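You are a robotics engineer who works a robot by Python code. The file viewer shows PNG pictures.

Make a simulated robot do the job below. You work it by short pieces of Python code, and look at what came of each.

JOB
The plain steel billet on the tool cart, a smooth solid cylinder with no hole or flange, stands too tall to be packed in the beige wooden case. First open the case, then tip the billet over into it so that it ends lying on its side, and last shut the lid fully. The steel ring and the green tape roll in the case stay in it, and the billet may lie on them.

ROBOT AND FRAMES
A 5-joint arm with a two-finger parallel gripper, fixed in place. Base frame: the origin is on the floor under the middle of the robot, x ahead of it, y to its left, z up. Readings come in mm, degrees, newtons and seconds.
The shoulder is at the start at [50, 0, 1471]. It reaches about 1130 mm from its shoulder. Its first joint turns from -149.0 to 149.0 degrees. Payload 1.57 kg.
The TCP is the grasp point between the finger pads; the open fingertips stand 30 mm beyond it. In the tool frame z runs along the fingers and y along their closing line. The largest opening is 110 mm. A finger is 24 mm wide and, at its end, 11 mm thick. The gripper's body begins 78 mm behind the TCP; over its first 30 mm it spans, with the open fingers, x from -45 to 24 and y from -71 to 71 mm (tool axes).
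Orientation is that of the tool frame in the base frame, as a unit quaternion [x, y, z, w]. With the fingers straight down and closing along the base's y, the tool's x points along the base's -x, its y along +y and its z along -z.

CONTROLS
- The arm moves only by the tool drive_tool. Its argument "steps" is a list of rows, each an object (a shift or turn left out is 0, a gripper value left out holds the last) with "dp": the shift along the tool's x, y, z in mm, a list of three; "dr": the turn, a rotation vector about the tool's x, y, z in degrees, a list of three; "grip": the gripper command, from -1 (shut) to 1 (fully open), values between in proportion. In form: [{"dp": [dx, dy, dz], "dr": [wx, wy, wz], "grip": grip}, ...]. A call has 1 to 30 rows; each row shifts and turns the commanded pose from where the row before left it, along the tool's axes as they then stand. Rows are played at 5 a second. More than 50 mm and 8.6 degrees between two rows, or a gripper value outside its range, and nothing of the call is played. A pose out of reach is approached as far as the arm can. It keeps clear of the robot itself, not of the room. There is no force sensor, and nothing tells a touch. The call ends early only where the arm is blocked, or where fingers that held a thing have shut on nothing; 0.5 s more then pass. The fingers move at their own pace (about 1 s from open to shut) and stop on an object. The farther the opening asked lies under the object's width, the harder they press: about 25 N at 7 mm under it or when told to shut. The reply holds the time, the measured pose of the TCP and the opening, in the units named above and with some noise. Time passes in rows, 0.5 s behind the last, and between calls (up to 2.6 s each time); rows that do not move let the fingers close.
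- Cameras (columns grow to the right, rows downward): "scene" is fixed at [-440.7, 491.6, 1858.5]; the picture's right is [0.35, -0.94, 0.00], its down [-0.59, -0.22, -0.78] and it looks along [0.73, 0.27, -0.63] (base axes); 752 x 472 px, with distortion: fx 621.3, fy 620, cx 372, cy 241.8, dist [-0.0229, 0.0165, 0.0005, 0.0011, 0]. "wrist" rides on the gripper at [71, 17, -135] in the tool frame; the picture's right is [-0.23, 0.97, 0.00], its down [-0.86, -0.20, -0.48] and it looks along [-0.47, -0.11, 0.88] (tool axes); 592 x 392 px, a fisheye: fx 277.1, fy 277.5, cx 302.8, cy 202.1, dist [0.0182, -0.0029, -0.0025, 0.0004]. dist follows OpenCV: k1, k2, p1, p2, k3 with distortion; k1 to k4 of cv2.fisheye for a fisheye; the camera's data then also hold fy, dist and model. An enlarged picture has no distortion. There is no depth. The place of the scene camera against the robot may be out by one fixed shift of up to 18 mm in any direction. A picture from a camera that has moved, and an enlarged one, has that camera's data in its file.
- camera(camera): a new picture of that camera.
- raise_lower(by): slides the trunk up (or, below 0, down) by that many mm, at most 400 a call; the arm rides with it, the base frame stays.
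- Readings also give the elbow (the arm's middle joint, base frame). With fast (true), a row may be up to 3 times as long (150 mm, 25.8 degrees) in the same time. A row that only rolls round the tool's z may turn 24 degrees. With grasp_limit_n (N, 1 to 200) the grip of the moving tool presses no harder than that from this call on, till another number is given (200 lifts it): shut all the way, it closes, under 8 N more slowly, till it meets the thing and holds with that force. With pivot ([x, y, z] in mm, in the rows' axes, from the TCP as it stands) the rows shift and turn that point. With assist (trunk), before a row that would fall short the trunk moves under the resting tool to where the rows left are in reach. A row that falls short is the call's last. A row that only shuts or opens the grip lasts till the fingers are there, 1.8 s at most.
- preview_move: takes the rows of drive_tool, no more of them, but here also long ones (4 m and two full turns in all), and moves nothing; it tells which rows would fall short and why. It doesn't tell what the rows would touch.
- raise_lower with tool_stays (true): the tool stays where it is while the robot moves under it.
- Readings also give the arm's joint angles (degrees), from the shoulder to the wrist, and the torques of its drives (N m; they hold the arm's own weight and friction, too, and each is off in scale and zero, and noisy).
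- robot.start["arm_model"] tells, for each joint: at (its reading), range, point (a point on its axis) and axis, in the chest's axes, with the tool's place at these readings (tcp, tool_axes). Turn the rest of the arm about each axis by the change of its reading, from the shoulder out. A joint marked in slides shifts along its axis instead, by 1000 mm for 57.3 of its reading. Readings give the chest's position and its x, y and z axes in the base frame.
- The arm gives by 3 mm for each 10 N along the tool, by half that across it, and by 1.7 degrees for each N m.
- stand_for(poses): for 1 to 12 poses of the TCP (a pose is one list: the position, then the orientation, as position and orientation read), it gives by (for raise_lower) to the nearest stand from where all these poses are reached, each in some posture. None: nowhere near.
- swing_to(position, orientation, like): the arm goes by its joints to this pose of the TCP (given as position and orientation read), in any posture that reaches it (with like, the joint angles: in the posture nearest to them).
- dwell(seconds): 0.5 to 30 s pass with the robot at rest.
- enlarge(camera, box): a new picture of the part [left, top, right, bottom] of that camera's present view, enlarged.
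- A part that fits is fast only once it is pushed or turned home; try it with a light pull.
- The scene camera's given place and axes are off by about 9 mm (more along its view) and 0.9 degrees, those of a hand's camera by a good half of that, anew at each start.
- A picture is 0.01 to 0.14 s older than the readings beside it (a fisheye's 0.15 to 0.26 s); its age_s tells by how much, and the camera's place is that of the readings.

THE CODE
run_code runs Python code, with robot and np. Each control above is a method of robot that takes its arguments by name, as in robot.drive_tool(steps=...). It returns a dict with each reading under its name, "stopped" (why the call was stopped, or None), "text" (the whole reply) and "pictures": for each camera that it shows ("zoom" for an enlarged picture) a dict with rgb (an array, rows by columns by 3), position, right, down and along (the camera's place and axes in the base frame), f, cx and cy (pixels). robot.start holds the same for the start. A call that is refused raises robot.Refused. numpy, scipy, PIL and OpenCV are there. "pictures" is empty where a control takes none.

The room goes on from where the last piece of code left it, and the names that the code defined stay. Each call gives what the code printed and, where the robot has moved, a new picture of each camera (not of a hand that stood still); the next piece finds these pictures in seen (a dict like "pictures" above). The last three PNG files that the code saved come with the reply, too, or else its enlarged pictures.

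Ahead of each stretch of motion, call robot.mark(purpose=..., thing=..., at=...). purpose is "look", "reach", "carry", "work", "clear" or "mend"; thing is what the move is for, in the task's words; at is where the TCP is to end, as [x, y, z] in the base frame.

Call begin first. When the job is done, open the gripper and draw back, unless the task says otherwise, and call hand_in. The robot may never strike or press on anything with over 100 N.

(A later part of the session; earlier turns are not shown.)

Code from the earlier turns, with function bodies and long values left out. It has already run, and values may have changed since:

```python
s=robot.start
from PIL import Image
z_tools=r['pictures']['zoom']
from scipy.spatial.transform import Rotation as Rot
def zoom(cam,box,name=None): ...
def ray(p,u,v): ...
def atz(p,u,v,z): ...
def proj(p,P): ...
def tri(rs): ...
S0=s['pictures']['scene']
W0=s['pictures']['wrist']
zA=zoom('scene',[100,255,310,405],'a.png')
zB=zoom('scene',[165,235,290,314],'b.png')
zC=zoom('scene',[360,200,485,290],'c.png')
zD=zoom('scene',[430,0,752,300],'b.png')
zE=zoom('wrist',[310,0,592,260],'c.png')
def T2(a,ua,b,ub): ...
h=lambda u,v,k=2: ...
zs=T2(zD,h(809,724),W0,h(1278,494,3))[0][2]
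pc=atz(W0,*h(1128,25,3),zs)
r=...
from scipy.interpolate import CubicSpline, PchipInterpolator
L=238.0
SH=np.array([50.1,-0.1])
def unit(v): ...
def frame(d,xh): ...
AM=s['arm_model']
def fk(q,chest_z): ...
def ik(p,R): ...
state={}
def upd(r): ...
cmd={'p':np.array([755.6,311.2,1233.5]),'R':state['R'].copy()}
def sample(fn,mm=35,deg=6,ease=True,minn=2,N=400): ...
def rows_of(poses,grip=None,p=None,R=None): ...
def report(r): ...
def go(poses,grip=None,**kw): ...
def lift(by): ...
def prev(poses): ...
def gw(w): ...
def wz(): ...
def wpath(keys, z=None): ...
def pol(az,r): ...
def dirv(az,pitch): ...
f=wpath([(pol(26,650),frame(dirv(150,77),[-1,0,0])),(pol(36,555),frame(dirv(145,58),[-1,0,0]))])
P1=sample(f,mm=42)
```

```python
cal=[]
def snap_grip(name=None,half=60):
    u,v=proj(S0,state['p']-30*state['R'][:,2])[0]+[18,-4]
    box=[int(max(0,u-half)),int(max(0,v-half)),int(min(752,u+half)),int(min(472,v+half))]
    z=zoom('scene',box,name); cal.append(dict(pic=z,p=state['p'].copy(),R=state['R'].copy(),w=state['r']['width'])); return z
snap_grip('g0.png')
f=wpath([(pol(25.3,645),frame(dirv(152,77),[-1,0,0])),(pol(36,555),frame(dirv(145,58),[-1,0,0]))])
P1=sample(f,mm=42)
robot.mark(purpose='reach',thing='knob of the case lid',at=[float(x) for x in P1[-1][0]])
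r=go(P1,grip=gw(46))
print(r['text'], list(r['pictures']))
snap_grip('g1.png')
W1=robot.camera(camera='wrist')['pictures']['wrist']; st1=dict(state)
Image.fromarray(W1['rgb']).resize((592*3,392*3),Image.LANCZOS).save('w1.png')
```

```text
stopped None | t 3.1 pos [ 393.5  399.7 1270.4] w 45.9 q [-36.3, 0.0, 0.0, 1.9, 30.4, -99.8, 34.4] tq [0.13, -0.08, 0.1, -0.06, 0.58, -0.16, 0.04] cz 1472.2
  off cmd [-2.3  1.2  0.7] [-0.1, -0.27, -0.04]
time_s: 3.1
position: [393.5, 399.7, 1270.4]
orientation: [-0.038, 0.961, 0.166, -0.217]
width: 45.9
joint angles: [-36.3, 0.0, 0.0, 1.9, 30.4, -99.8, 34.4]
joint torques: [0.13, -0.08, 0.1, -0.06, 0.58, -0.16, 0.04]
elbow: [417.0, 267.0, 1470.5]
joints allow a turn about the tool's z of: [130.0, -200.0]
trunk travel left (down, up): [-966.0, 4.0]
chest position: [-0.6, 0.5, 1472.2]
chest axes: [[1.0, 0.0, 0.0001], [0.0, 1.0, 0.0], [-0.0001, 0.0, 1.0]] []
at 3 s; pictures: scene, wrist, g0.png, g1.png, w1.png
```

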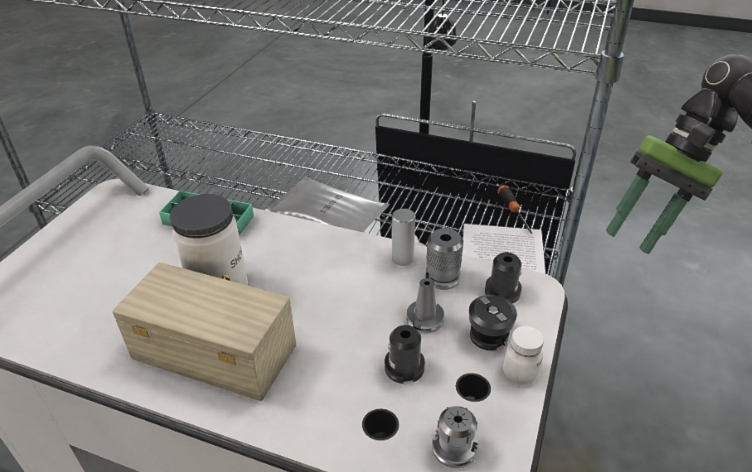

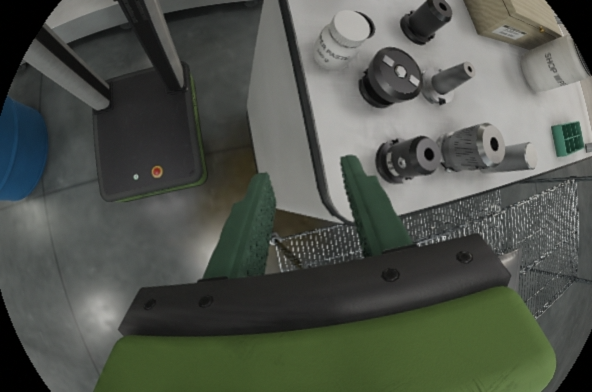

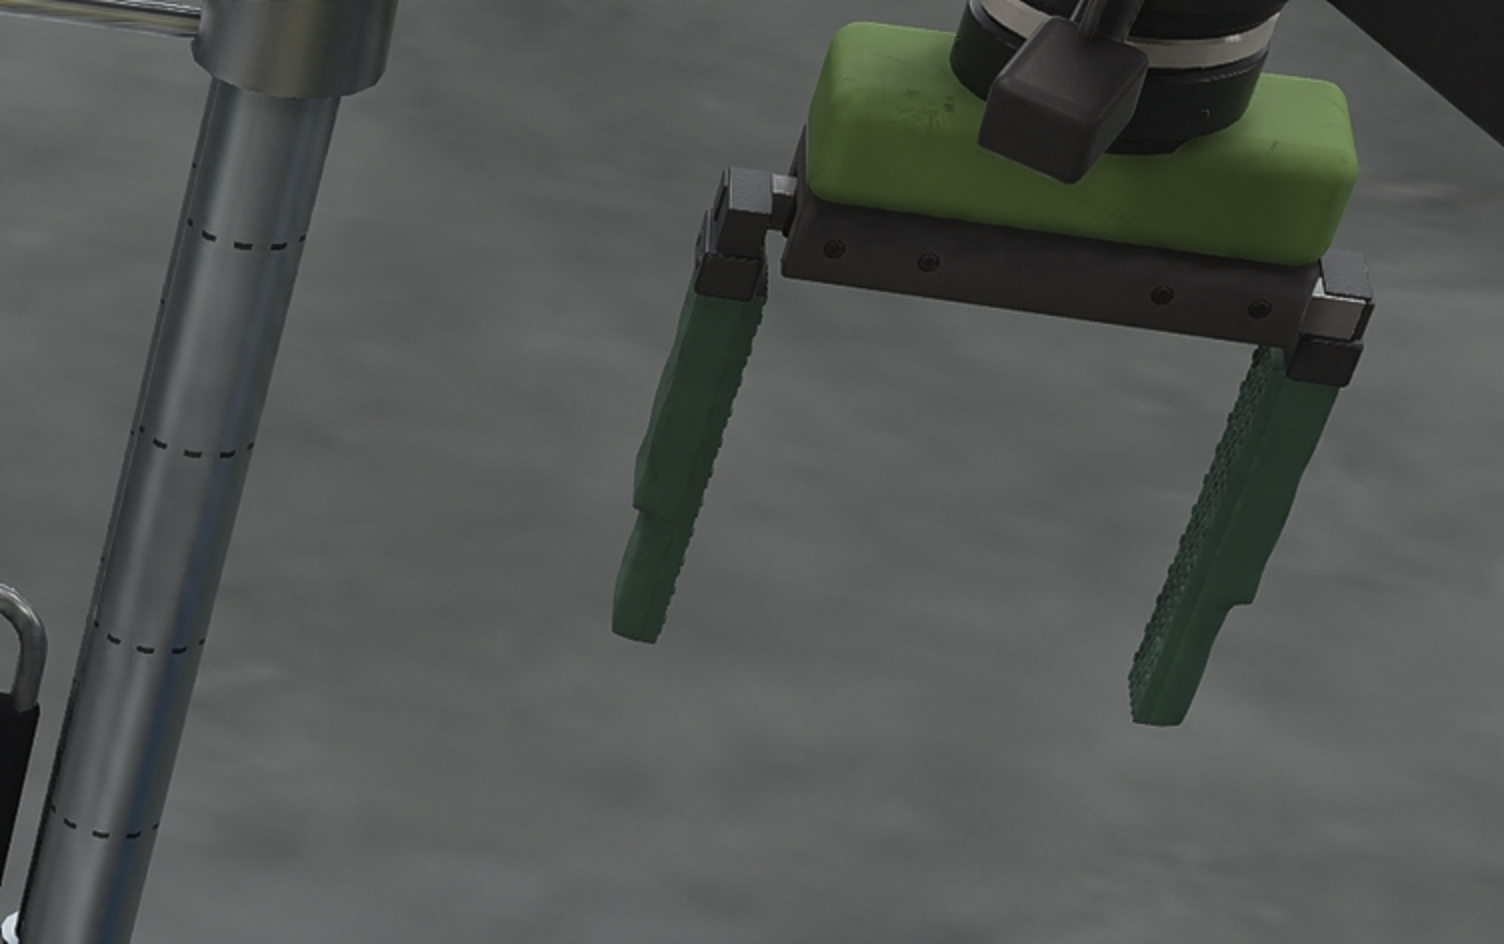

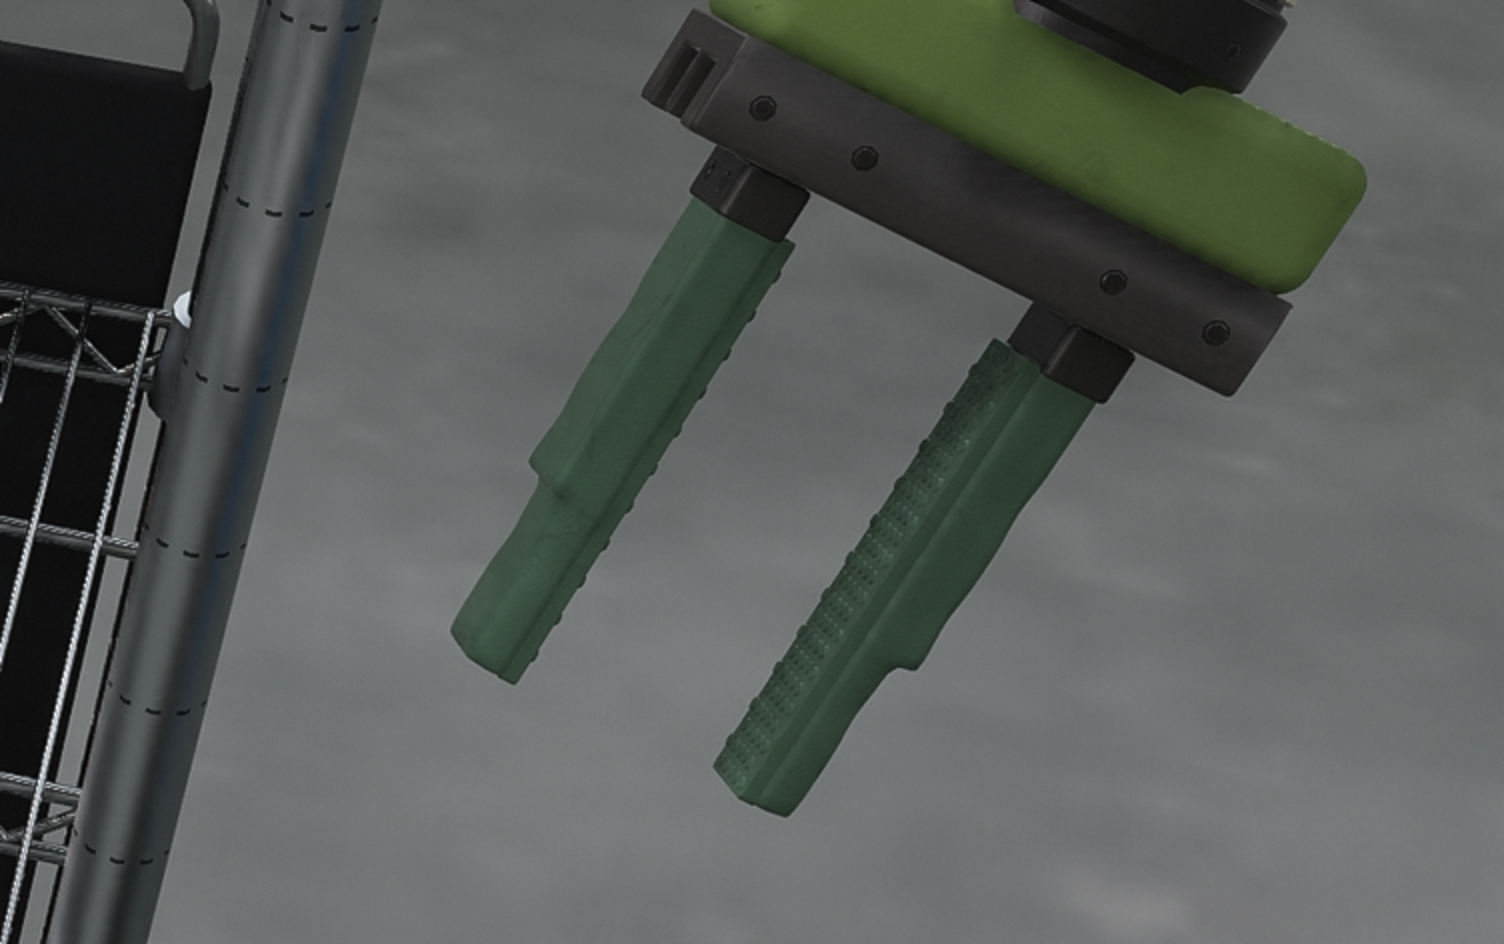

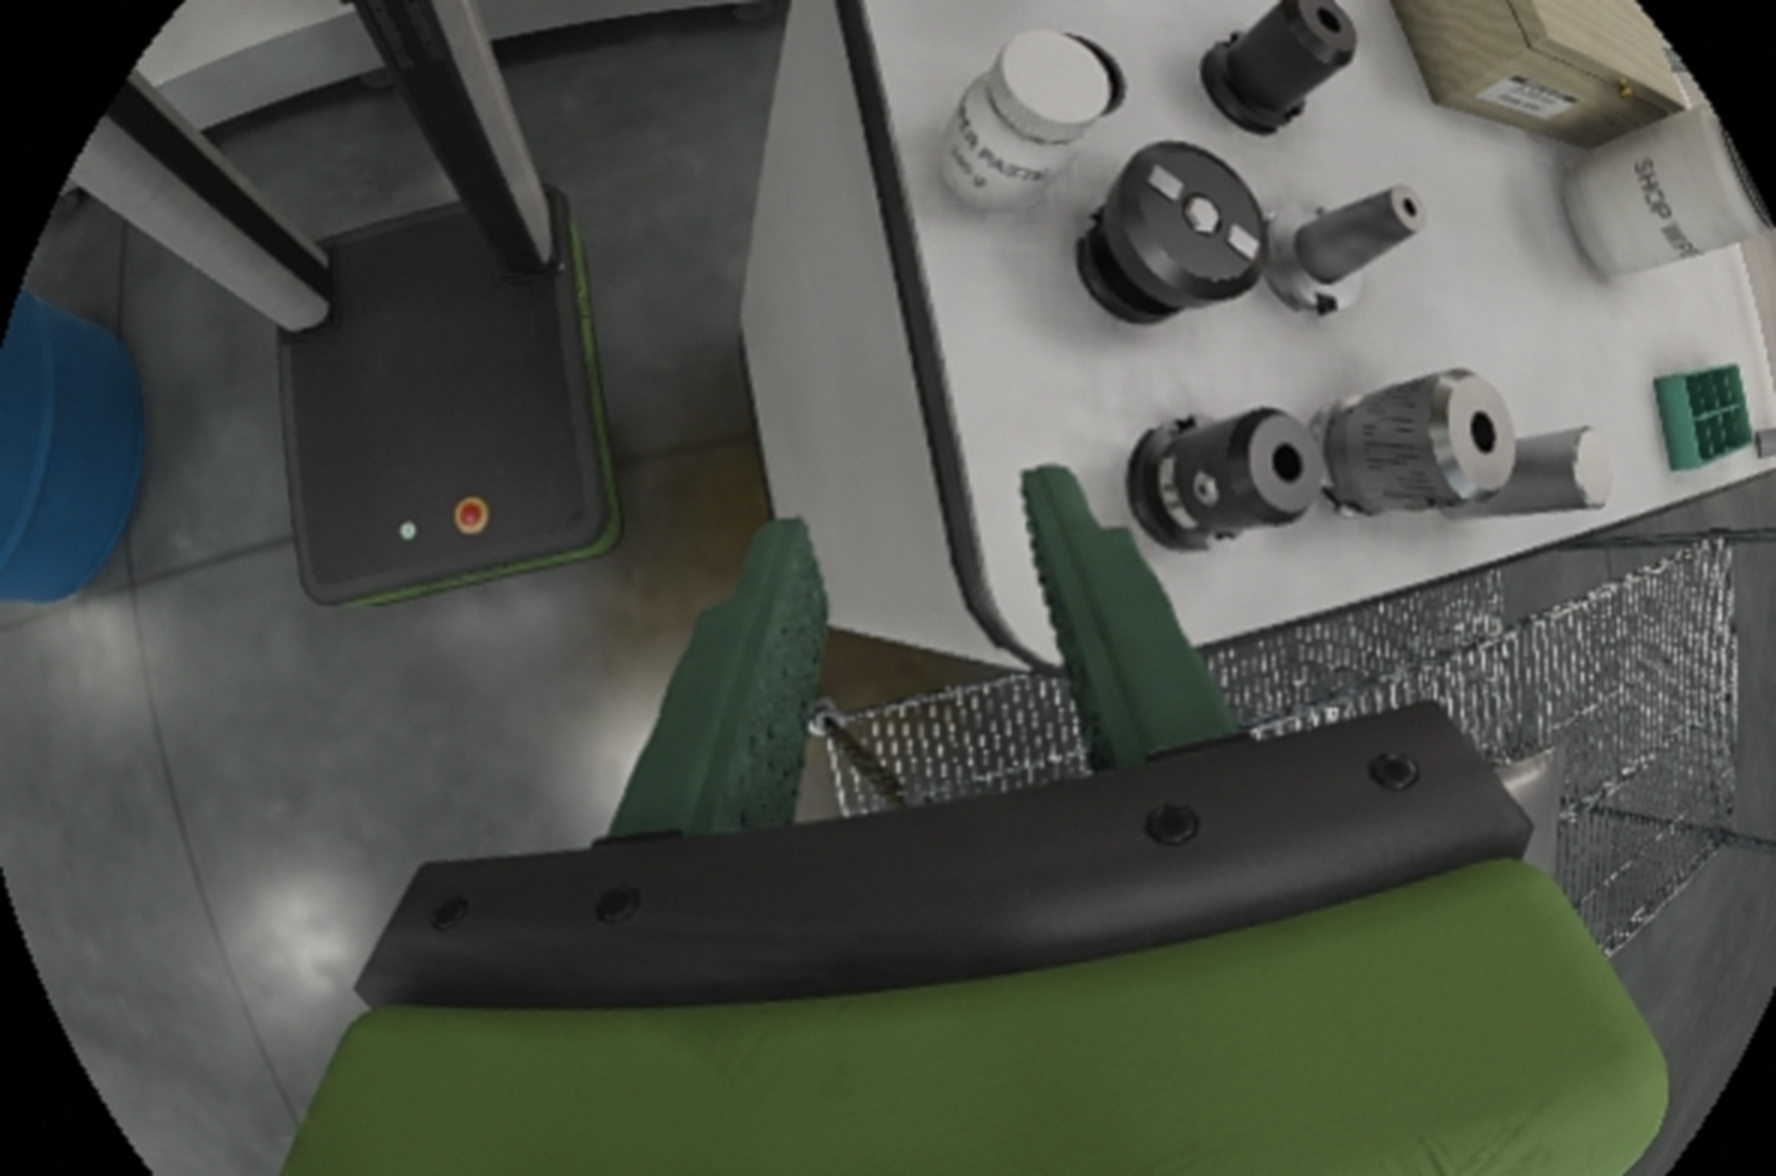

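```python
w1a=zoom('wrist',[370,50,545,195],'a.png')
w1b=zoom('wrist',[460,0,580,100],'b.png')
zT=zoom('scene',[355,200,575,400],'c.png')
print(w1a['rgb'].shape,w1b['rgb'].shape,w1a['position'],w1b['position'],W1['position'],w1a['along'].tolist(),W1['along'].tolist())
```

```text
(592, 592, 3) (592, 592, 3) [ 386.4  363.  1419.1] [ 386.4  363.  1419.1] [ 386.4  363.  1419.1] [0.0396, 0.2304, -0.9723] [0.0396, 0.2304, -0.9723]
at 3 s; pictures: a.png, b.png, c.png
```

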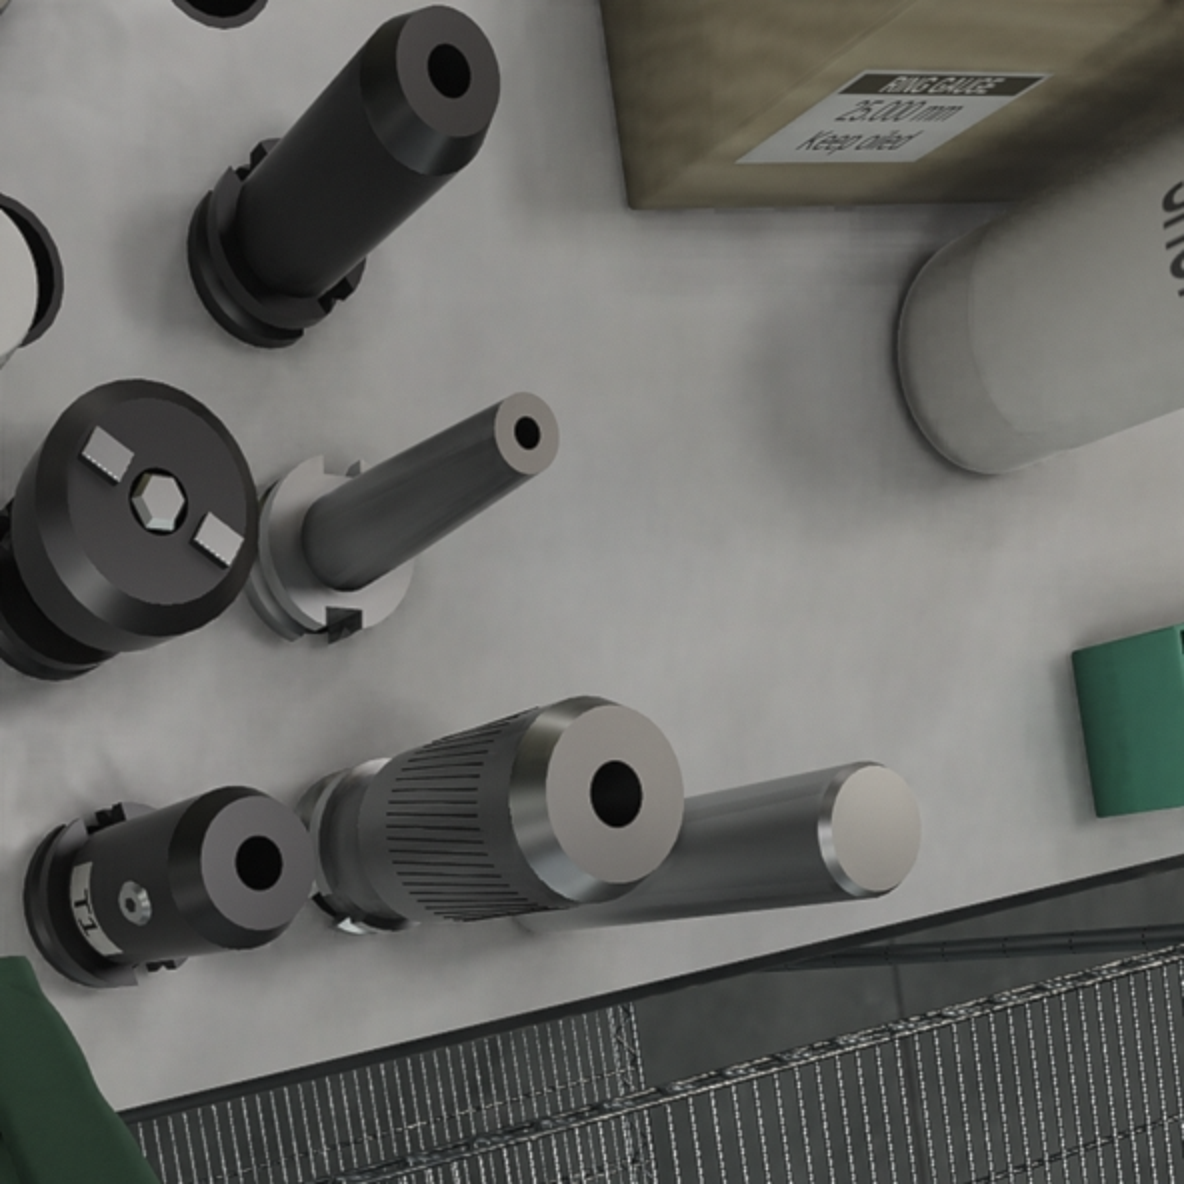

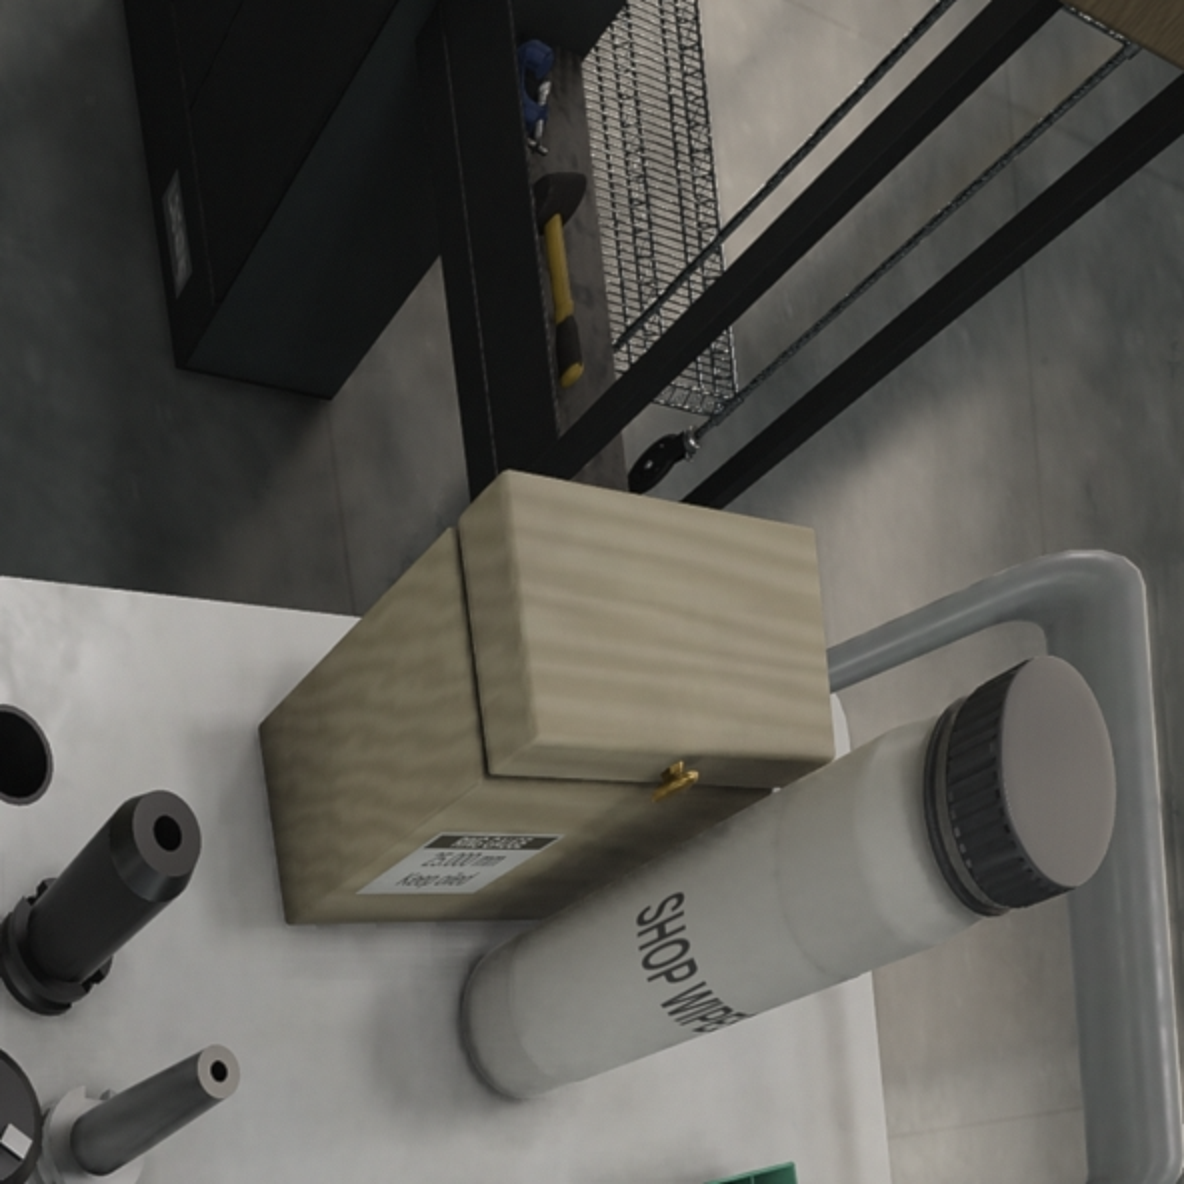

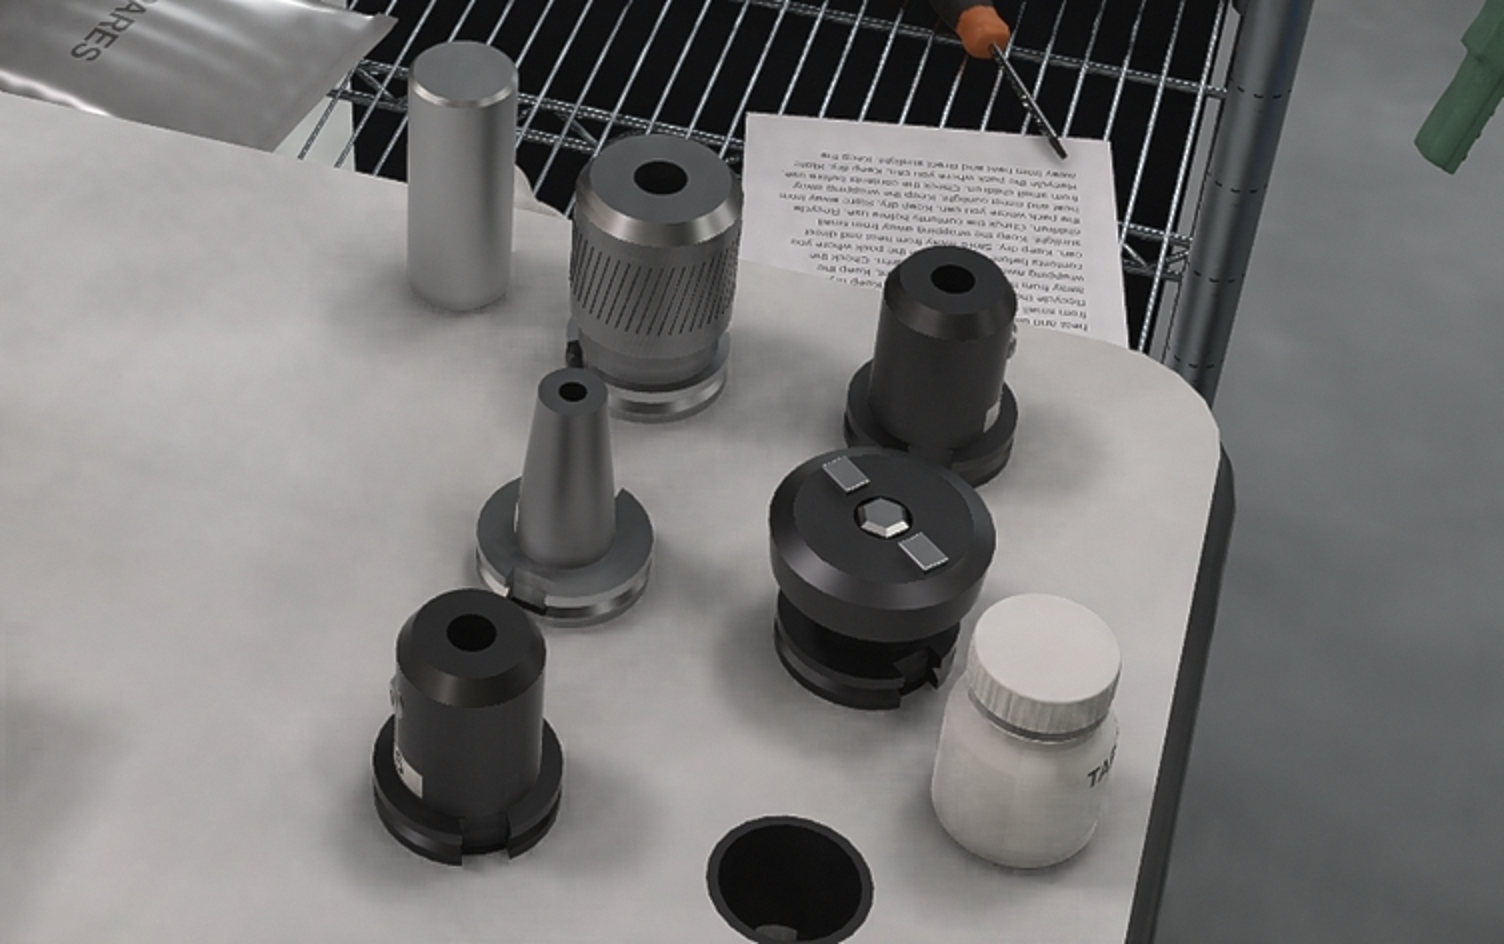

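```python
from scipy.optimize import least_squares
views={0:(cal[0]['p'],cal[0]['R']),1:(cal[1]['p'],cal[1]['R'])}
obs=[]  # (cam, view, name, origin, dir, sigma[rad])
def add(pic,cam,view,pts,k=2,sig=0.0012):
    for n,(u,v) in pts.items():
        o,d=ray(pic,*h(u,v,k)); obs.append((cam,view,n,o,d,sig))
add(cal[0]['pic'],'s',0,{'#1':(834,248),'#2':(928,262),'#3':(1162,295),'#4':(1260,309)},sig=.0005)
add(cal[1]['pic'],'s',1,{'#1':(762,107),'#2':(864,158),'#3':(1113,282),'#4':(1215,332)},sig=.0005)
add(cal[0]['pic'],'s',0,{'#p':(656,642),'#m':(1134,720),'#mf':(1129,680)},sig=.001)
add(cal[1]['pic'],'s',1,{'#p':(514,684),'#m':(745,799),'#mf':(714,767)},sig=.001)
add(W1,'w',1,{'#1':(1393,771),'#2':(1172,824),'#3':(617,903),'#4':(449,912),'#p':(1024,471),'#m':(803,520)},k=3,sig=.004)
add(W0,'w',0,{'#p':(1168,450),'#m':(667,547)},k=3,sig=.005)
widths={0:110.1,1:45.9}
add(zT,'s',0,{'sh1':(747,113),'sh2':(1110,141),'tip':(1065,156),'billet':(463,69),'knurl':(660,177),'T1':(953,279),'cone':(572,391),'T2':(471,633),'hex':(883,514),'k1':(845,472),'k2':(923,550),'paste':(1045,648)},sig=.0007)
add(zD,'s',0,{'rod':(601,321)})
add(W0,'w',0,{'rod':(1654,810)},k=3,sig=.004)
add(zE,'w',0,{'sh1':(567,884),'sh2':(389,952),'tip':(411,929)},sig=.003)
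add(w1a,'w',1,{'billet':(876,828),'knurl':(616,794),'T1':(259,862),'cone':(527,433),'T2':(449,71),'hex':(162,498),'k1':(108,453),'k2':(219,537)},sig=.0012)
add(W1,'w',1,{'paste':(1055,78)},k=3,sig=.003)
add(zA,'s',0,{'b_hn':(1112,917),'b_fn':(1329,567),'t_hn':(1050,612),'t_fn':(1285,261),'t_hf':(168,351),'t_ff':(466,42),'knob':(887,144),'s_fn':(1291,318),'s_hn':(1057,664)},sig=.001)
add(w1b,'w',1,{'b_hn':(258,731),'b_fn':(286,924),'t_hn':(506,469),'t_fn':(536,739),'t_hf':(815,528),'t_ff':(834,757),'knob':(677,785),'s_fn':(488,776),'s_hn':(455,526),'jar':(1057,772)},sig=.0015)
add(S0,'s',0,{'jar':(403,424)},k=2,sig=.002)
def solve(verbose=True):
    global BA
    names=sorted({o[2] for o in obs if o[2][0]!='#'}); vs=sorted(views)
    X0=[tri([(o[3],o[4]) for o in obs if o[2]==n])[0] for n in names]
    x0=np.r_[np.zeros(12),[18,49,27,-88,6.5,0,30],np.zeros(6*len(vs)),np.ravel(X0)]
    def un(x): return dict(zip(vs,x[19:19+6*len(vs)].reshape(-1,6))),dict(zip(names,x[19+6*len(vs):].reshape(-1,3)))
    rv=lambda v:Rot.from_rotvec(np.radians(v)).as_matrix()
    def corr(x,V,cam,v,pose=None):
        if cam=='s': return rv(x[3:6]),(lambda o:o+x[:3])
        p,R=pose if pose is not None else views[v]; e=V.get(v,np.zeros(6)); Rv=rv(e[3:])
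        return Rv@R@rv(x[9:12])@R.T,(lambda o:p+e[:3]+Rv@(o+R@x[6:9]-p))
    def res(x,detail=False):
        V,X=un(x); g=x[12:19]; out=[]; C={}
        for cam,v,n,o,d,sg in obs:
            if (cam,v) not in C: C[cam,v]=corr(x,V,cam,v)
            M,fo=C[cam,v]; o=fo(o); d=M@d
            if n[0]=='#':
                w=widths[v]/2+g[5]
                t={'#1':[g[0],g[1],g[3]],'#2':[g[0],g[2],g[3]],'#3':[g[0],-g[2],g[3]],'#4':[g[0],-g[1],g[3]],'#p':[g[4],w,g[6]],'#m':[g[4],-w,g[6]],'#mf':[-g[4],-w,g[6]],'#pf':[-g[4],w,g[6]]}[n]
                p,R=views[v]; P=p+V[v][:3]+rv(V[v][3:])@R@np.array(t)
            else: P=X[n]
            out.append(np.cross(unit(P-o),d)/sg)
        if detail: return out
        return np.r_[np.ravel(out),x[:3]/12,x[3:6]/.8,x[6:9]/4,x[9:12]/.5,(g-x0[12:19])/[10,10,10,10,3,1,1],np.ravel([V[v]/[.6,.6,.6,.12,.12,.12] for v in vs])]
    so=least_squares(res,x0,loss='soft_l1',f_scale=2); x=so.x; V,X=un(x)
    sd=np.sqrt(np.diag(np.linalg.inv(so.jac.T@so.jac))); _,SD=un(sd)
    def fix(pic,cam,v=None,pose=None):
        M,fo=corr(x,V,cam,v,pose); q=dict(pic); q['position']=fo(np.array(pic['position']))
        for k in ('right','down','along'): q[k]=M@np.array(pic[k])
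        return q
    BA=dict(x=x,X=X,fix=fix)
    if verbose:
        print('scene',np.round(x[:6],2).tolist(),'wrist',np.round(x[6:12],2).tolist(),'g',x[12:19])
        for v in vs: print(v,np.round(V[v],2).tolist())
        for n in names: print(n,X[n],SD[n])
        print('big',[(o[0],o[1],o[2],round(np.linalg.norm(e),1)) for o,e in zip(obs,res(x,True)) if np.linalg.norm(e)>1.8])
solve()
```

```text
scene [0.21, 17.76, 0.8, 0.74, 0.84, 0.23] wrist [1.65, -0.99, -0.66, 0.32, -0.84, -0.61] g [ 22.1  45.8  25.2 -86.7   9.6   1.1  30.1]
0 [-0.08, -0.11, -0.12, 0.03, -0.0, -0.01]
1 [0.08, 0.08, 0.12, 0.01, -0.05, 0.01]
T1 [ 375.7  581.7 1164.7] [1.8 1.9 2.1]
T2 [ 156.6  692.2 1164.7] [3.  2.8 2.4]
b_fn [ 141.   871.7 1088. ] [3.7 4.5 3.5]
b_hn [  25.2  873.4 1086.7] [4.4 4.6 3.8]
billet [ 401.1  775.7 1192.4] [2.3 3.5 2.4]
cone [ 266.5  691.8 1171.8] [2.4 2.7 2.3]
hex [ 266.1  582.2 1150. ] [2.1 1.9 2.1]
jar [ 212.  1058.4 1264. ] [3.5 6.5 3.4]
k1 [ 243.7  582.6 1132.9] [ 8.  11.9 15.6]
k2 [ 290.6  571.5 1180.2] [2.1 2.4 2.8]
knob [ 151.7  990.1 1191.5] [3.7 5.6 3.3]
knurl [ 376.2  691.4 1181.9] [2.1 2.8 2.2]
paste [ 211.6  520.7 1163.7] [2.4 1.5 2.1]
rod [1165.4  814.9 1041.5] [8.7 5.2 5.7]
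s_fn [ 140.7  872.2 1180.4] [3.5 4.4 3. ]
s_hn [  24.9  873.1 1180. ] [4.2 4.5 3.3]
sh1 [918.6 763.  794.1] [5.8 4.1 5.9]
sh2 [960.8 557.5 795.1] [6.1 2.9 6.1]
t_ff [ 141.1 1107.4 1199.8] [4.  6.8 3.8]
t_fn [ 141.1  871.5 1198.3] [3.4 4.4 2.9]
t_hf [  24.2 1109.  1199.5] [4.6 7.  4.1]
t_hn [  24.4  871.6 1198.8] [4.1 4.4 3.3]
tip [932.3 579.9 800.1] [5.7 3.  5.8]
big [('s', 0, 'k1', np.float64(59.1)), ('s', 0, 'k2', np.float64(67.7)), ('w', 1, 'k1', np.float64(4.7)), ('w', 1, 'k2', np.float64(2.5))]
at 3 s; pictures: none, as the robot has not moved
```

```python
obs=[(o[0],o[1],{'k1':'k2','k2':'k1'}.get(o[2],o[2]) if o[0]=='w' else o[2],*o[3:]) for o in obs]
solve()
w1c=zoom('wrist',[528,17,556,42],'a.png')
zK=zoom('scene',[207,265,247,291],'b.png')
print(w1c['f'],zK['f'])
```

```text
scene [0.23, 18.44, 0.71, 0.62, 0.85, 0.26] wrist [1.39, -0.91, -0.82, 0.38, -0.73, -0.64] g [ 21.9  45.9  25.2 -86.7   9.7   1.2  30. ]
0 [-0.07, -0.05, -0.13, 0.02, -0.01, -0.01]
1 [0.07, 0.02, 0.13, -0.02, -0.05, 0.04]
T1 [ 375.2  581.4 1164.6] [1.8 1.9 2.1]
T2 [ 155.9  691.5 1164.7] [3.  2.7 2.4]
b_fn [ 139.9  870.6 1088. ] [3.7 4.5 3.5]
b_hn [  24.2  872.1 1086.8] [4.4 4.6 3.7]
billet [ 400.2  775.2 1192.1] [2.3 3.5 2.4]
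cone [ 265.7  691.3 1171.7] [2.3 2.7 2.2]
hex [ 265.5  581.7 1150. ] [2.1 1.9 2.1]
jar [ 210.7 1057.4 1263.5] [3.4 6.4 3.4]
k1 [ 278.9  597.6 1151.6] [2.1 2.  2.1]
k2 [ 252.2  565.6 1151.3] [2.2 1.8 2.1]
knob [ 150.4  989.  1191.3] [3.6 5.5 3.3]
knurl [ 375.4  691.  1181.7] [2.  2.8 2.2]
paste [ 211.2  520.2 1163.7] [2.4 1.5 2.1]
rod [1164.5  814.6 1040.6] [8.6 5.1 5.7]
s_fn [ 139.7  871.3 1180.3] [3.4 4.4 3. ]
s_hn [  23.9  872.  1180.1] [4.1 4.4 3.3]
sh1 [917.2 761.9 794. ] [5.7 4.1 5.9]
sh2 [959.3 556.6 795.5] [6.  2.9 6.1]
t_ff [ 139.7 1106.1 1199.5] [4.  6.8 3.7]
t_fn [ 140.1  870.7 1198.2] [3.4 4.4 2.9]
t_hf [  22.9 1107.4 1199.3] [4.5 6.9 4. ]
t_hn [  23.4  870.6 1198.8] [4.1 4.4 3.2]
tip [930.9 579.  800.4] [5.6 3.  5.8]
big []
1398.3 9539.2
at 3 s; pictures: a.png, b.png
```

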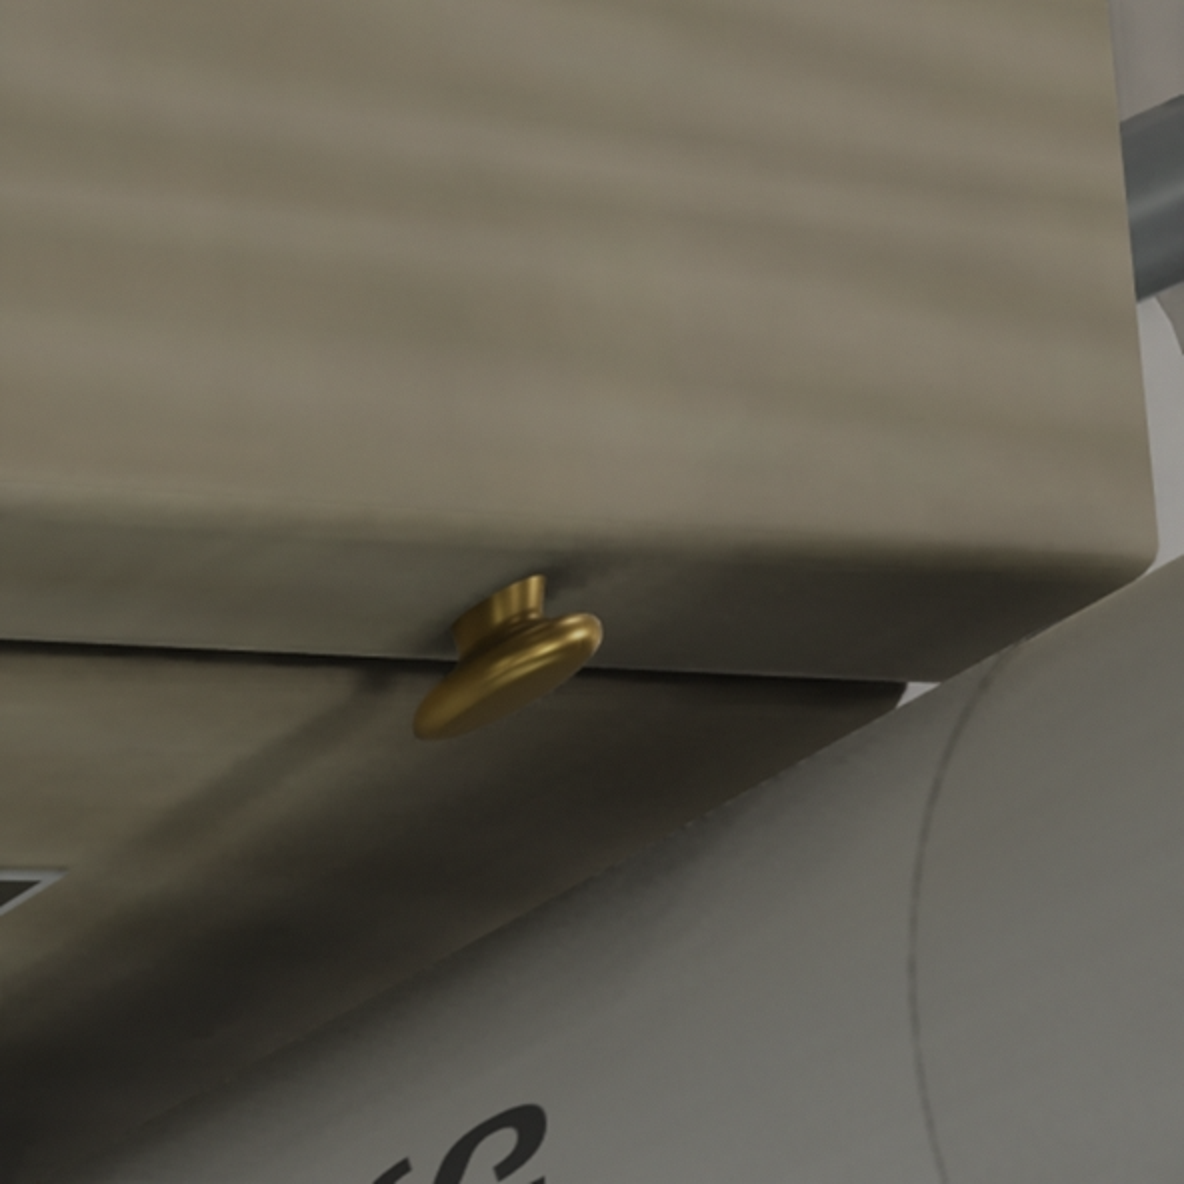

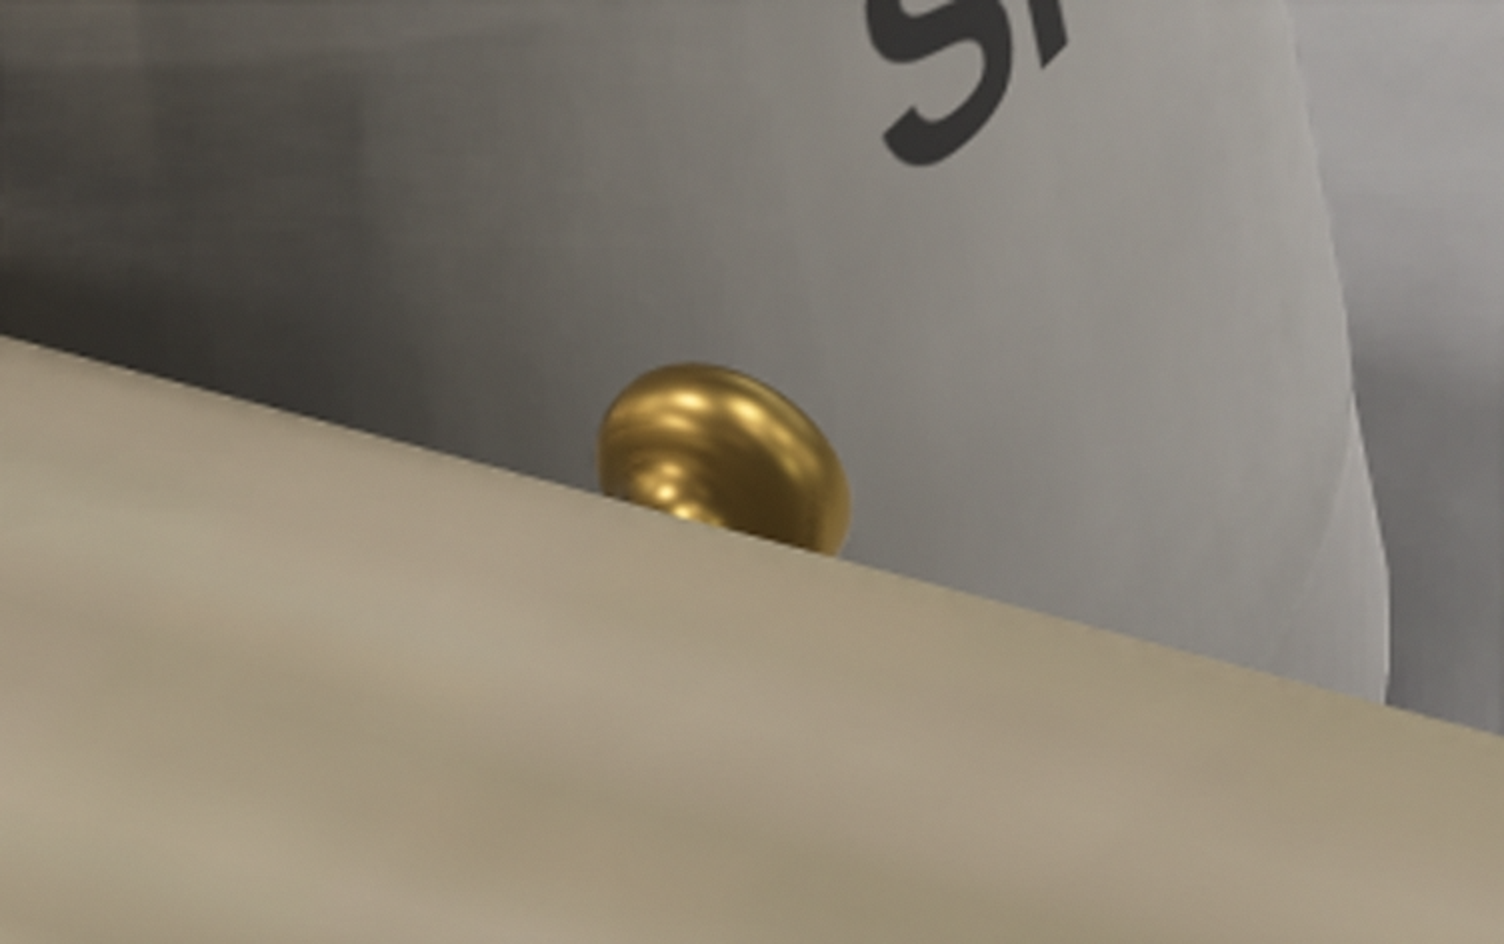

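```python
obs=[o for o in obs if o[2]!='knob']
add(zK,'s',0,{'knob':(724,476)},sig=.0004); add(w1c,'w',1,{'knob':(508,677)},sig=.0006)
solve(False); X=BA['X']; fix=BA['fix']; print(X['knob'])
def rad(pic,cam,v,uv,c,k=2):
    o,d=ray(fix(pic,cam,v),*h(*uv,k)); e=unit(d[:2]); r=np.array(c[:2])-o[:2]; return round(float(e[0]*r[1]-e[1]*r[0]),1)
print('billet',[rad(zC,'s',0,uv,X['billet']) for uv in [(432,200),(678,180),(430,600),(665,600)]])
print('knurl',[rad(zC,'s',0,uv,X['knurl']) for uv in [(803,430),(1179,450)]])
print('jar',[rad(zB,'s',0,uv,X['jar']) for uv in [(160,220),(935,240),(993,550)]],[rad(w1b,'w',1,uv,X['jar']) for uv in [(800,780),(800,995)]])
print('billet foot',atz(fix(zC,'s'),*h(546,690),1089))
print('collet',atz(fix(S0,'s'),*h(910,895),1100), [atz(fix(S0,'s'),*h(915,838),z) for z in (1150,1160,1170)])
o,d=ray(fix(w1c,'w',1),*h(498,611)); print('stem root',o+d*(X['knob'][1]-o[1])/d[1])
for uv in [(0,637),(400,657),(940,682)]:
    print('front seam',atz(fix(w1c,'w',1),*h(*uv),1181))
zH=zoom('scene',[212,340,282,384],'a.png')
```

```text
[ 150.6  989.2 1190.5]
billet [-20.7, 21.1, -20.6, 21.5]
knurl [-30.7, 31.1]
jar [-52.6, 51.2, 50.8] [-50.6, 51.0]
billet foot [ 380.3  768.3 1089. ]
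collet [  38.7  580.8 1100. ] [array([  49.7,  583.8, 1150. ]), array([  42.7,  582.8, 1160. ]), array([  35.8,  581.7, 1170. ])]
stem root [ 142.4  989.2 1190.3]
front seam [ 139.2  915.8 1181. ]
front seam [ 139.1  993.3 1181. ]
front seam [ 138.6 1111.5 1181. ]
at 3 s; pictures: a.png
```

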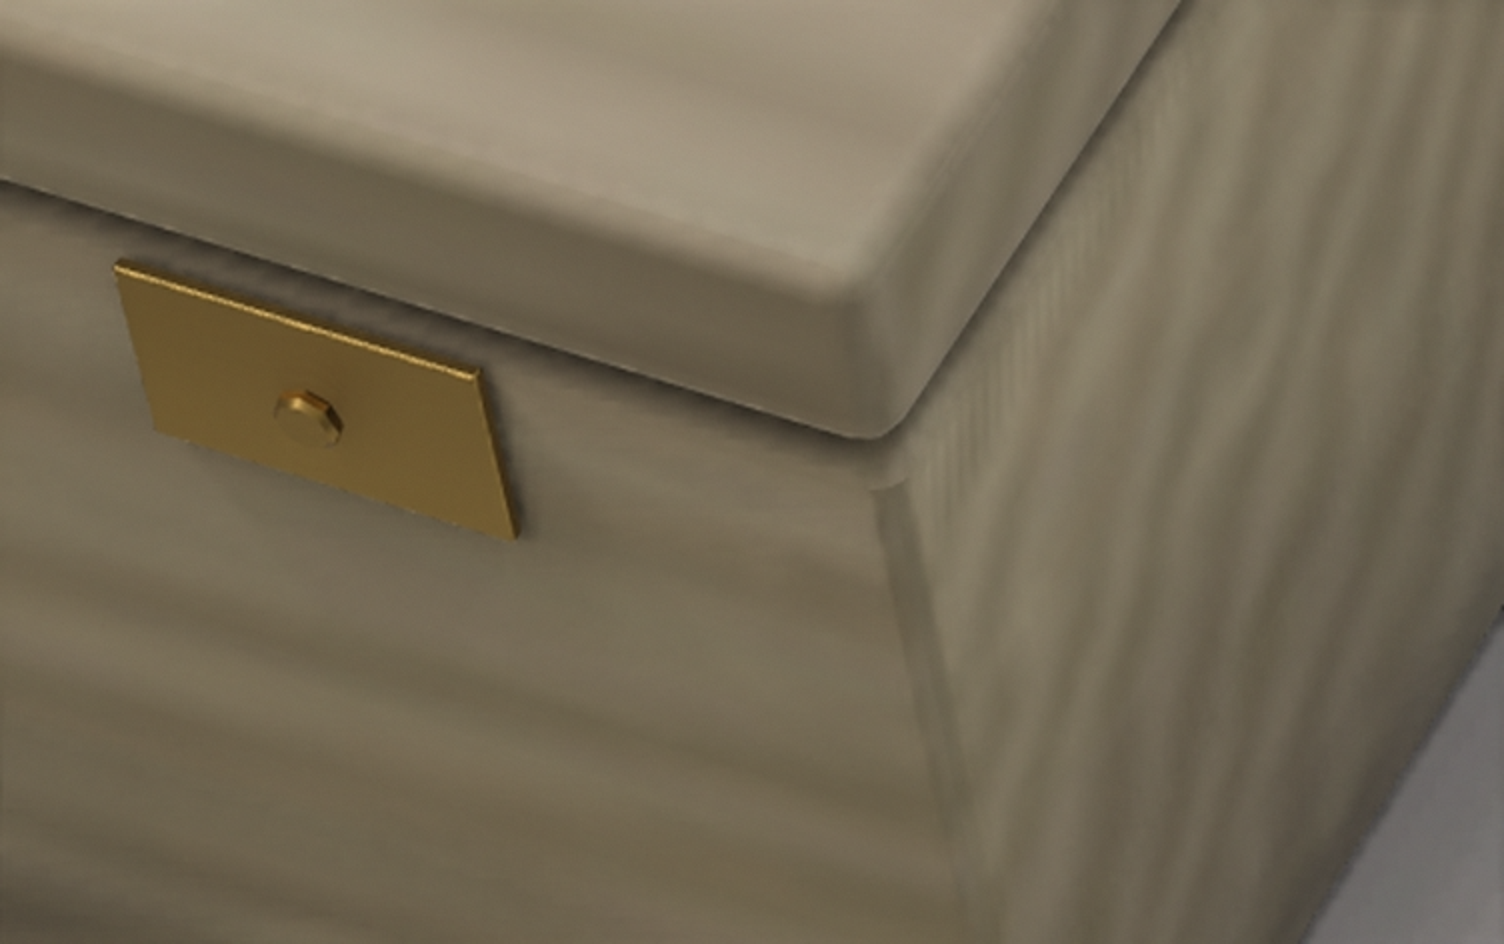

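```python
def boxpts(lo,hi,st=4):
    g=np.stack(np.meshgrid(*[np.linspace(a,b,max(2,int(abs(b-a)/st)+1)) for a,b in zip(lo,hi)],indexing='ij'),-1)
    m=np.ones(g.shape[:3],bool); m[1:-1,1:-1,1:-1]=False; return g[m]
def cylpts(r,z0,z1,st=6):
    a=np.linspace(0,2*np.pi,36,endpoint=False); return np.array([[r*np.cos(t),r*np.sin(t),z] for z in np.linspace(z0,z1,int(abs(z1-z0)/st)+2) for t in a])
FIXED={'body':boxpts([-24,-64,-125],[24,64,-78]),'bump':boxpts([-45,-30,-125],[-24,30,-78]),'cam':boxpts([52,0,-170],[92,35,-122]),'neck':cylpts(42,-280,-125)}
def hand(w):
    f=np.r_[boxpts([-12,w/2,0],[12,w/2+11,30],3),boxpts([-12,w/2,-78],[12,w/2+16,0],3)]
    return dict(FIXED,fp=f,fm=f*[1,-1,1])
def sbox(P,lo,hi):
    lo,hi=np.array(lo),np.array(hi); q=np.abs(P-(lo+hi)/2)-(hi-lo)/2
    return np.linalg.norm(np.maximum(q,0),axis=1)+np.minimum(q.max(1),0)
def scyl(P,c,r,top):
    q=np.stack([np.linalg.norm(P[:,:2]-c[:2],axis=1)-r,P[:,2]-top],1)
    return np.linalg.norm(np.maximum(q,0),axis=1)+np.minimum(q.max(1),0)
CASE=dict(o=np.array([23.4,989.0,1180.5]),yaw=0.1,D=116.3,Ly=236,H=93.5,T=18.5,wall=9)  # o: middle of the hinge line
def Rc(): return Rot.from_euler('z',CASE['yaw'],degrees=True).as_matrix()
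def Rl(th): return Rc()@Rot.from_euler('y',-th,degrees=True).as_matrix()
def world(P,th,billet=True):
    C=CASE; X=BA['X']; Q=(P-C['o'])@Rc(); Ql=(P-C['o'])@Rl(th); D,Y,H,t=C['D'],C['Ly']/2,C['H'],C['wall']
    o={'back':sbox(Q,[0,-Y,-H],[t,Y,0]),'front':sbox(Q,[D-t,-Y,-H],[D,Y,0]),'near':sbox(Q,[0,-Y,-H],[D,t-Y,0]),'far':sbox(Q,[0,Y-t,-H],[D,Y,0]),
       'lid':sbox(Ql,[0,-Y,0],[D,Y,C['T']]),'jar':scyl(P,X['jar'],52,X['jar'][2]),'knurl':scyl(P,X['knurl'],31.5,X['knurl'][2]),
       'cone':np.minimum(scyl(P,X['cone'],17,X['cone'][2]),scyl(P,X['cone'],32,1110)),'T1':scyl(P,X['T1'],32,1166),'T2':scyl(P,X['T2'],32,1166),'hex':scyl(P,X['hex'],40,1153),'paste':scyl(P,X['paste'],28,1165),
       'collet':scyl(P,np.array([45,582]),32,1166),'post':scyl(P,np.array([590,470]),25,2000),'rack':sbox(P,[585,470,1380],[1100,1600,1470]),'table':P[:,2]-(C['o'][2]-H)}
    if billet: o['billet']=scyl(P,X['billet'],21,X['billet'][2])
    return o
def clear(p,R,w,th,n=3,extra=None,billet=True):
    out=[]; parts=hand(w); parts.update(extra or {})
    for k,pts in parts.items():
        for m,d in world(p+pts@R.T,th,billet and not extra).items(): out.append((round(float(d.min()),1),k,m))
    return sorted(out)[:n]
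from scipy.optimize import brentq
G=np.array([4.5,0,20.0]); ZW=1372.0
def lidpose(th,zw=None,off=(0,0,0),kn=None,g=None):
    zw=ZW if zw is None else zw; g=G if g is None else g
    M=Rl(th); K=CASE['o']+M@(KN if kn is None else kn)+np.array(off); a=M[:,0]
    dx=float(DX(th))
    def mk(dz):
        R=frame([dx,np.sqrt(1-dx*dx-dz*dz),dz],-a); return K-R@g,R
    dz=brentq(lambda dz:(lambda p,R:p[2]-L*R[2,2]-zw)(*mk(dz)),-.9,.3)
    return mk(dz)
KN=Rc().T@(X['knob']-CASE['o']); print(KN)
DX=PchipInterpolator([-5,0,20,45,70,90,120],[-.2,-.19,-.06,.10,.21,.28,.36])
for th in (0,10,20,30,45,60,75,90,100,110):
    p,R=lidpose(th); dl=Rl(th).T@R[:,2]
    print(th,p,ik(p,R),'delta %.0f eps %.0f'%(np.degrees(np.arcsin(-dl[0])),np.degrees(np.arctan2(-dl[2],dl[1]))),clear(p,R,12,th,4))
p,R=lidpose(0); print(clear(p,R,34,0,6))
```

```text
[127.2   0.   10. ]
0 [ 158.8  976.2 1204. ] [  79.3  828.3 1372.    23.9  -50.6   66.1] delta 11 eps 46 [(1.7, 'fm', 'front'), (1.7, 'fm', 'lid'), (1.7, 'fp', 'lid'), (8.3, 'fp', 'front')]
10 [ 154.1  974.6 1224.9] [  80.2  801.9 1372.    23.1  -42.2   58.1] delta 14 eps 37 [(1.3, 'fm', 'lid'), (1.3, 'fp', 'lid'), (12.2, 'fm', 'front'), (15.3, 'body', 'lid')]
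20 [ 145.   973.3 1245.1] [  82.   780.2 1372.    18.4  -34.2   52.9] delta 14 eps 30 [(1.3, 'fm', 'lid'), (1.3, 'fp', 'lid'), (15.3, 'body', 'lid'), (25.7, 'fp', 'jar')]
30 [ 132.4  972.3 1263.7] [  83.9  764.7 1372.    10.8  -27.6   50.4] delta 13 eps 24 [(1.4, 'fm', 'lid'), (1.4, 'fp', 'lid'), (13.5, 'body', 'lid'), (34.7, 'fm', 'jar')]
45 [ 107.6  971.3 1287.6] [  87.4  750.9 1372.    -9.3  -21.1   55.6] delta 10 eps 19 [(1.8, 'fm', 'lid'), (1.8, 'fp', 'lid'), (9.3, 'body', 'lid'), (34.9, 'neck', 'lid')]
60 [  77.4  970.9 1305. ] [  91.   746.3 1372.   -33.5  -19.7   65. ] delta 9 eps 17 [(1.9, 'fm', 'lid'), (1.9, 'fp', 'lid'), (7.1, 'body', 'lid'), (32.9, 'neck', 'lid')]
75 [  43.5  970.9 1315. ] [  94.7  749.  1372.   -51.9  -22.8   68.9] delta 10 eps 17 [(1.8, 'fm', 'lid'), (1.8, 'fp', 'lid'), (8.5, 'body', 'lid'), (33.3, 'neck', 'lid')]
90 [   8.1  971.4 1316.7] [  98.2  757.6 1372.   -60.5  -28.1   63.5] delta 13 eps 17 [(1.3, 'fm', 'lid'), (1.3, 'fp', 'lid'), (14.7, 'body', 'lid'), (36.1, 'neck', 'lid')]
100 [ -15.1  971.9 1313.3] [ 100.4  766.1 1372.   -62.3  -32.1   56.1] delta 17 eps 16 [(0.8, 'fm', 'lid'), (0.8, 'fp', 'lid'), (21.4, 'body', 'lid'), (40.0, 'neck', 'lid')]
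110 [ -37.3  972.5 1306.2] [ 102.5  776.7 1372.   -62.1  -36.2   46.7] delta 22 eps 14 [(0.2, 'fm', 'lid'), (0.2, 'fp', 'lid'), (29.6, 'body', 'lid'), (43.1, 'cam', 'lid')]
[(1.7, 'fm', 'front'), (1.7, 'fp', 'lid'), (3.7, 'fm', 'lid'), (8.3, 'fp', 'jar'), (15.9, 'fp', 'front'), (21.4, 'body', 'lid')]
at 3 s; pictures: none, as the robot has not moved
```

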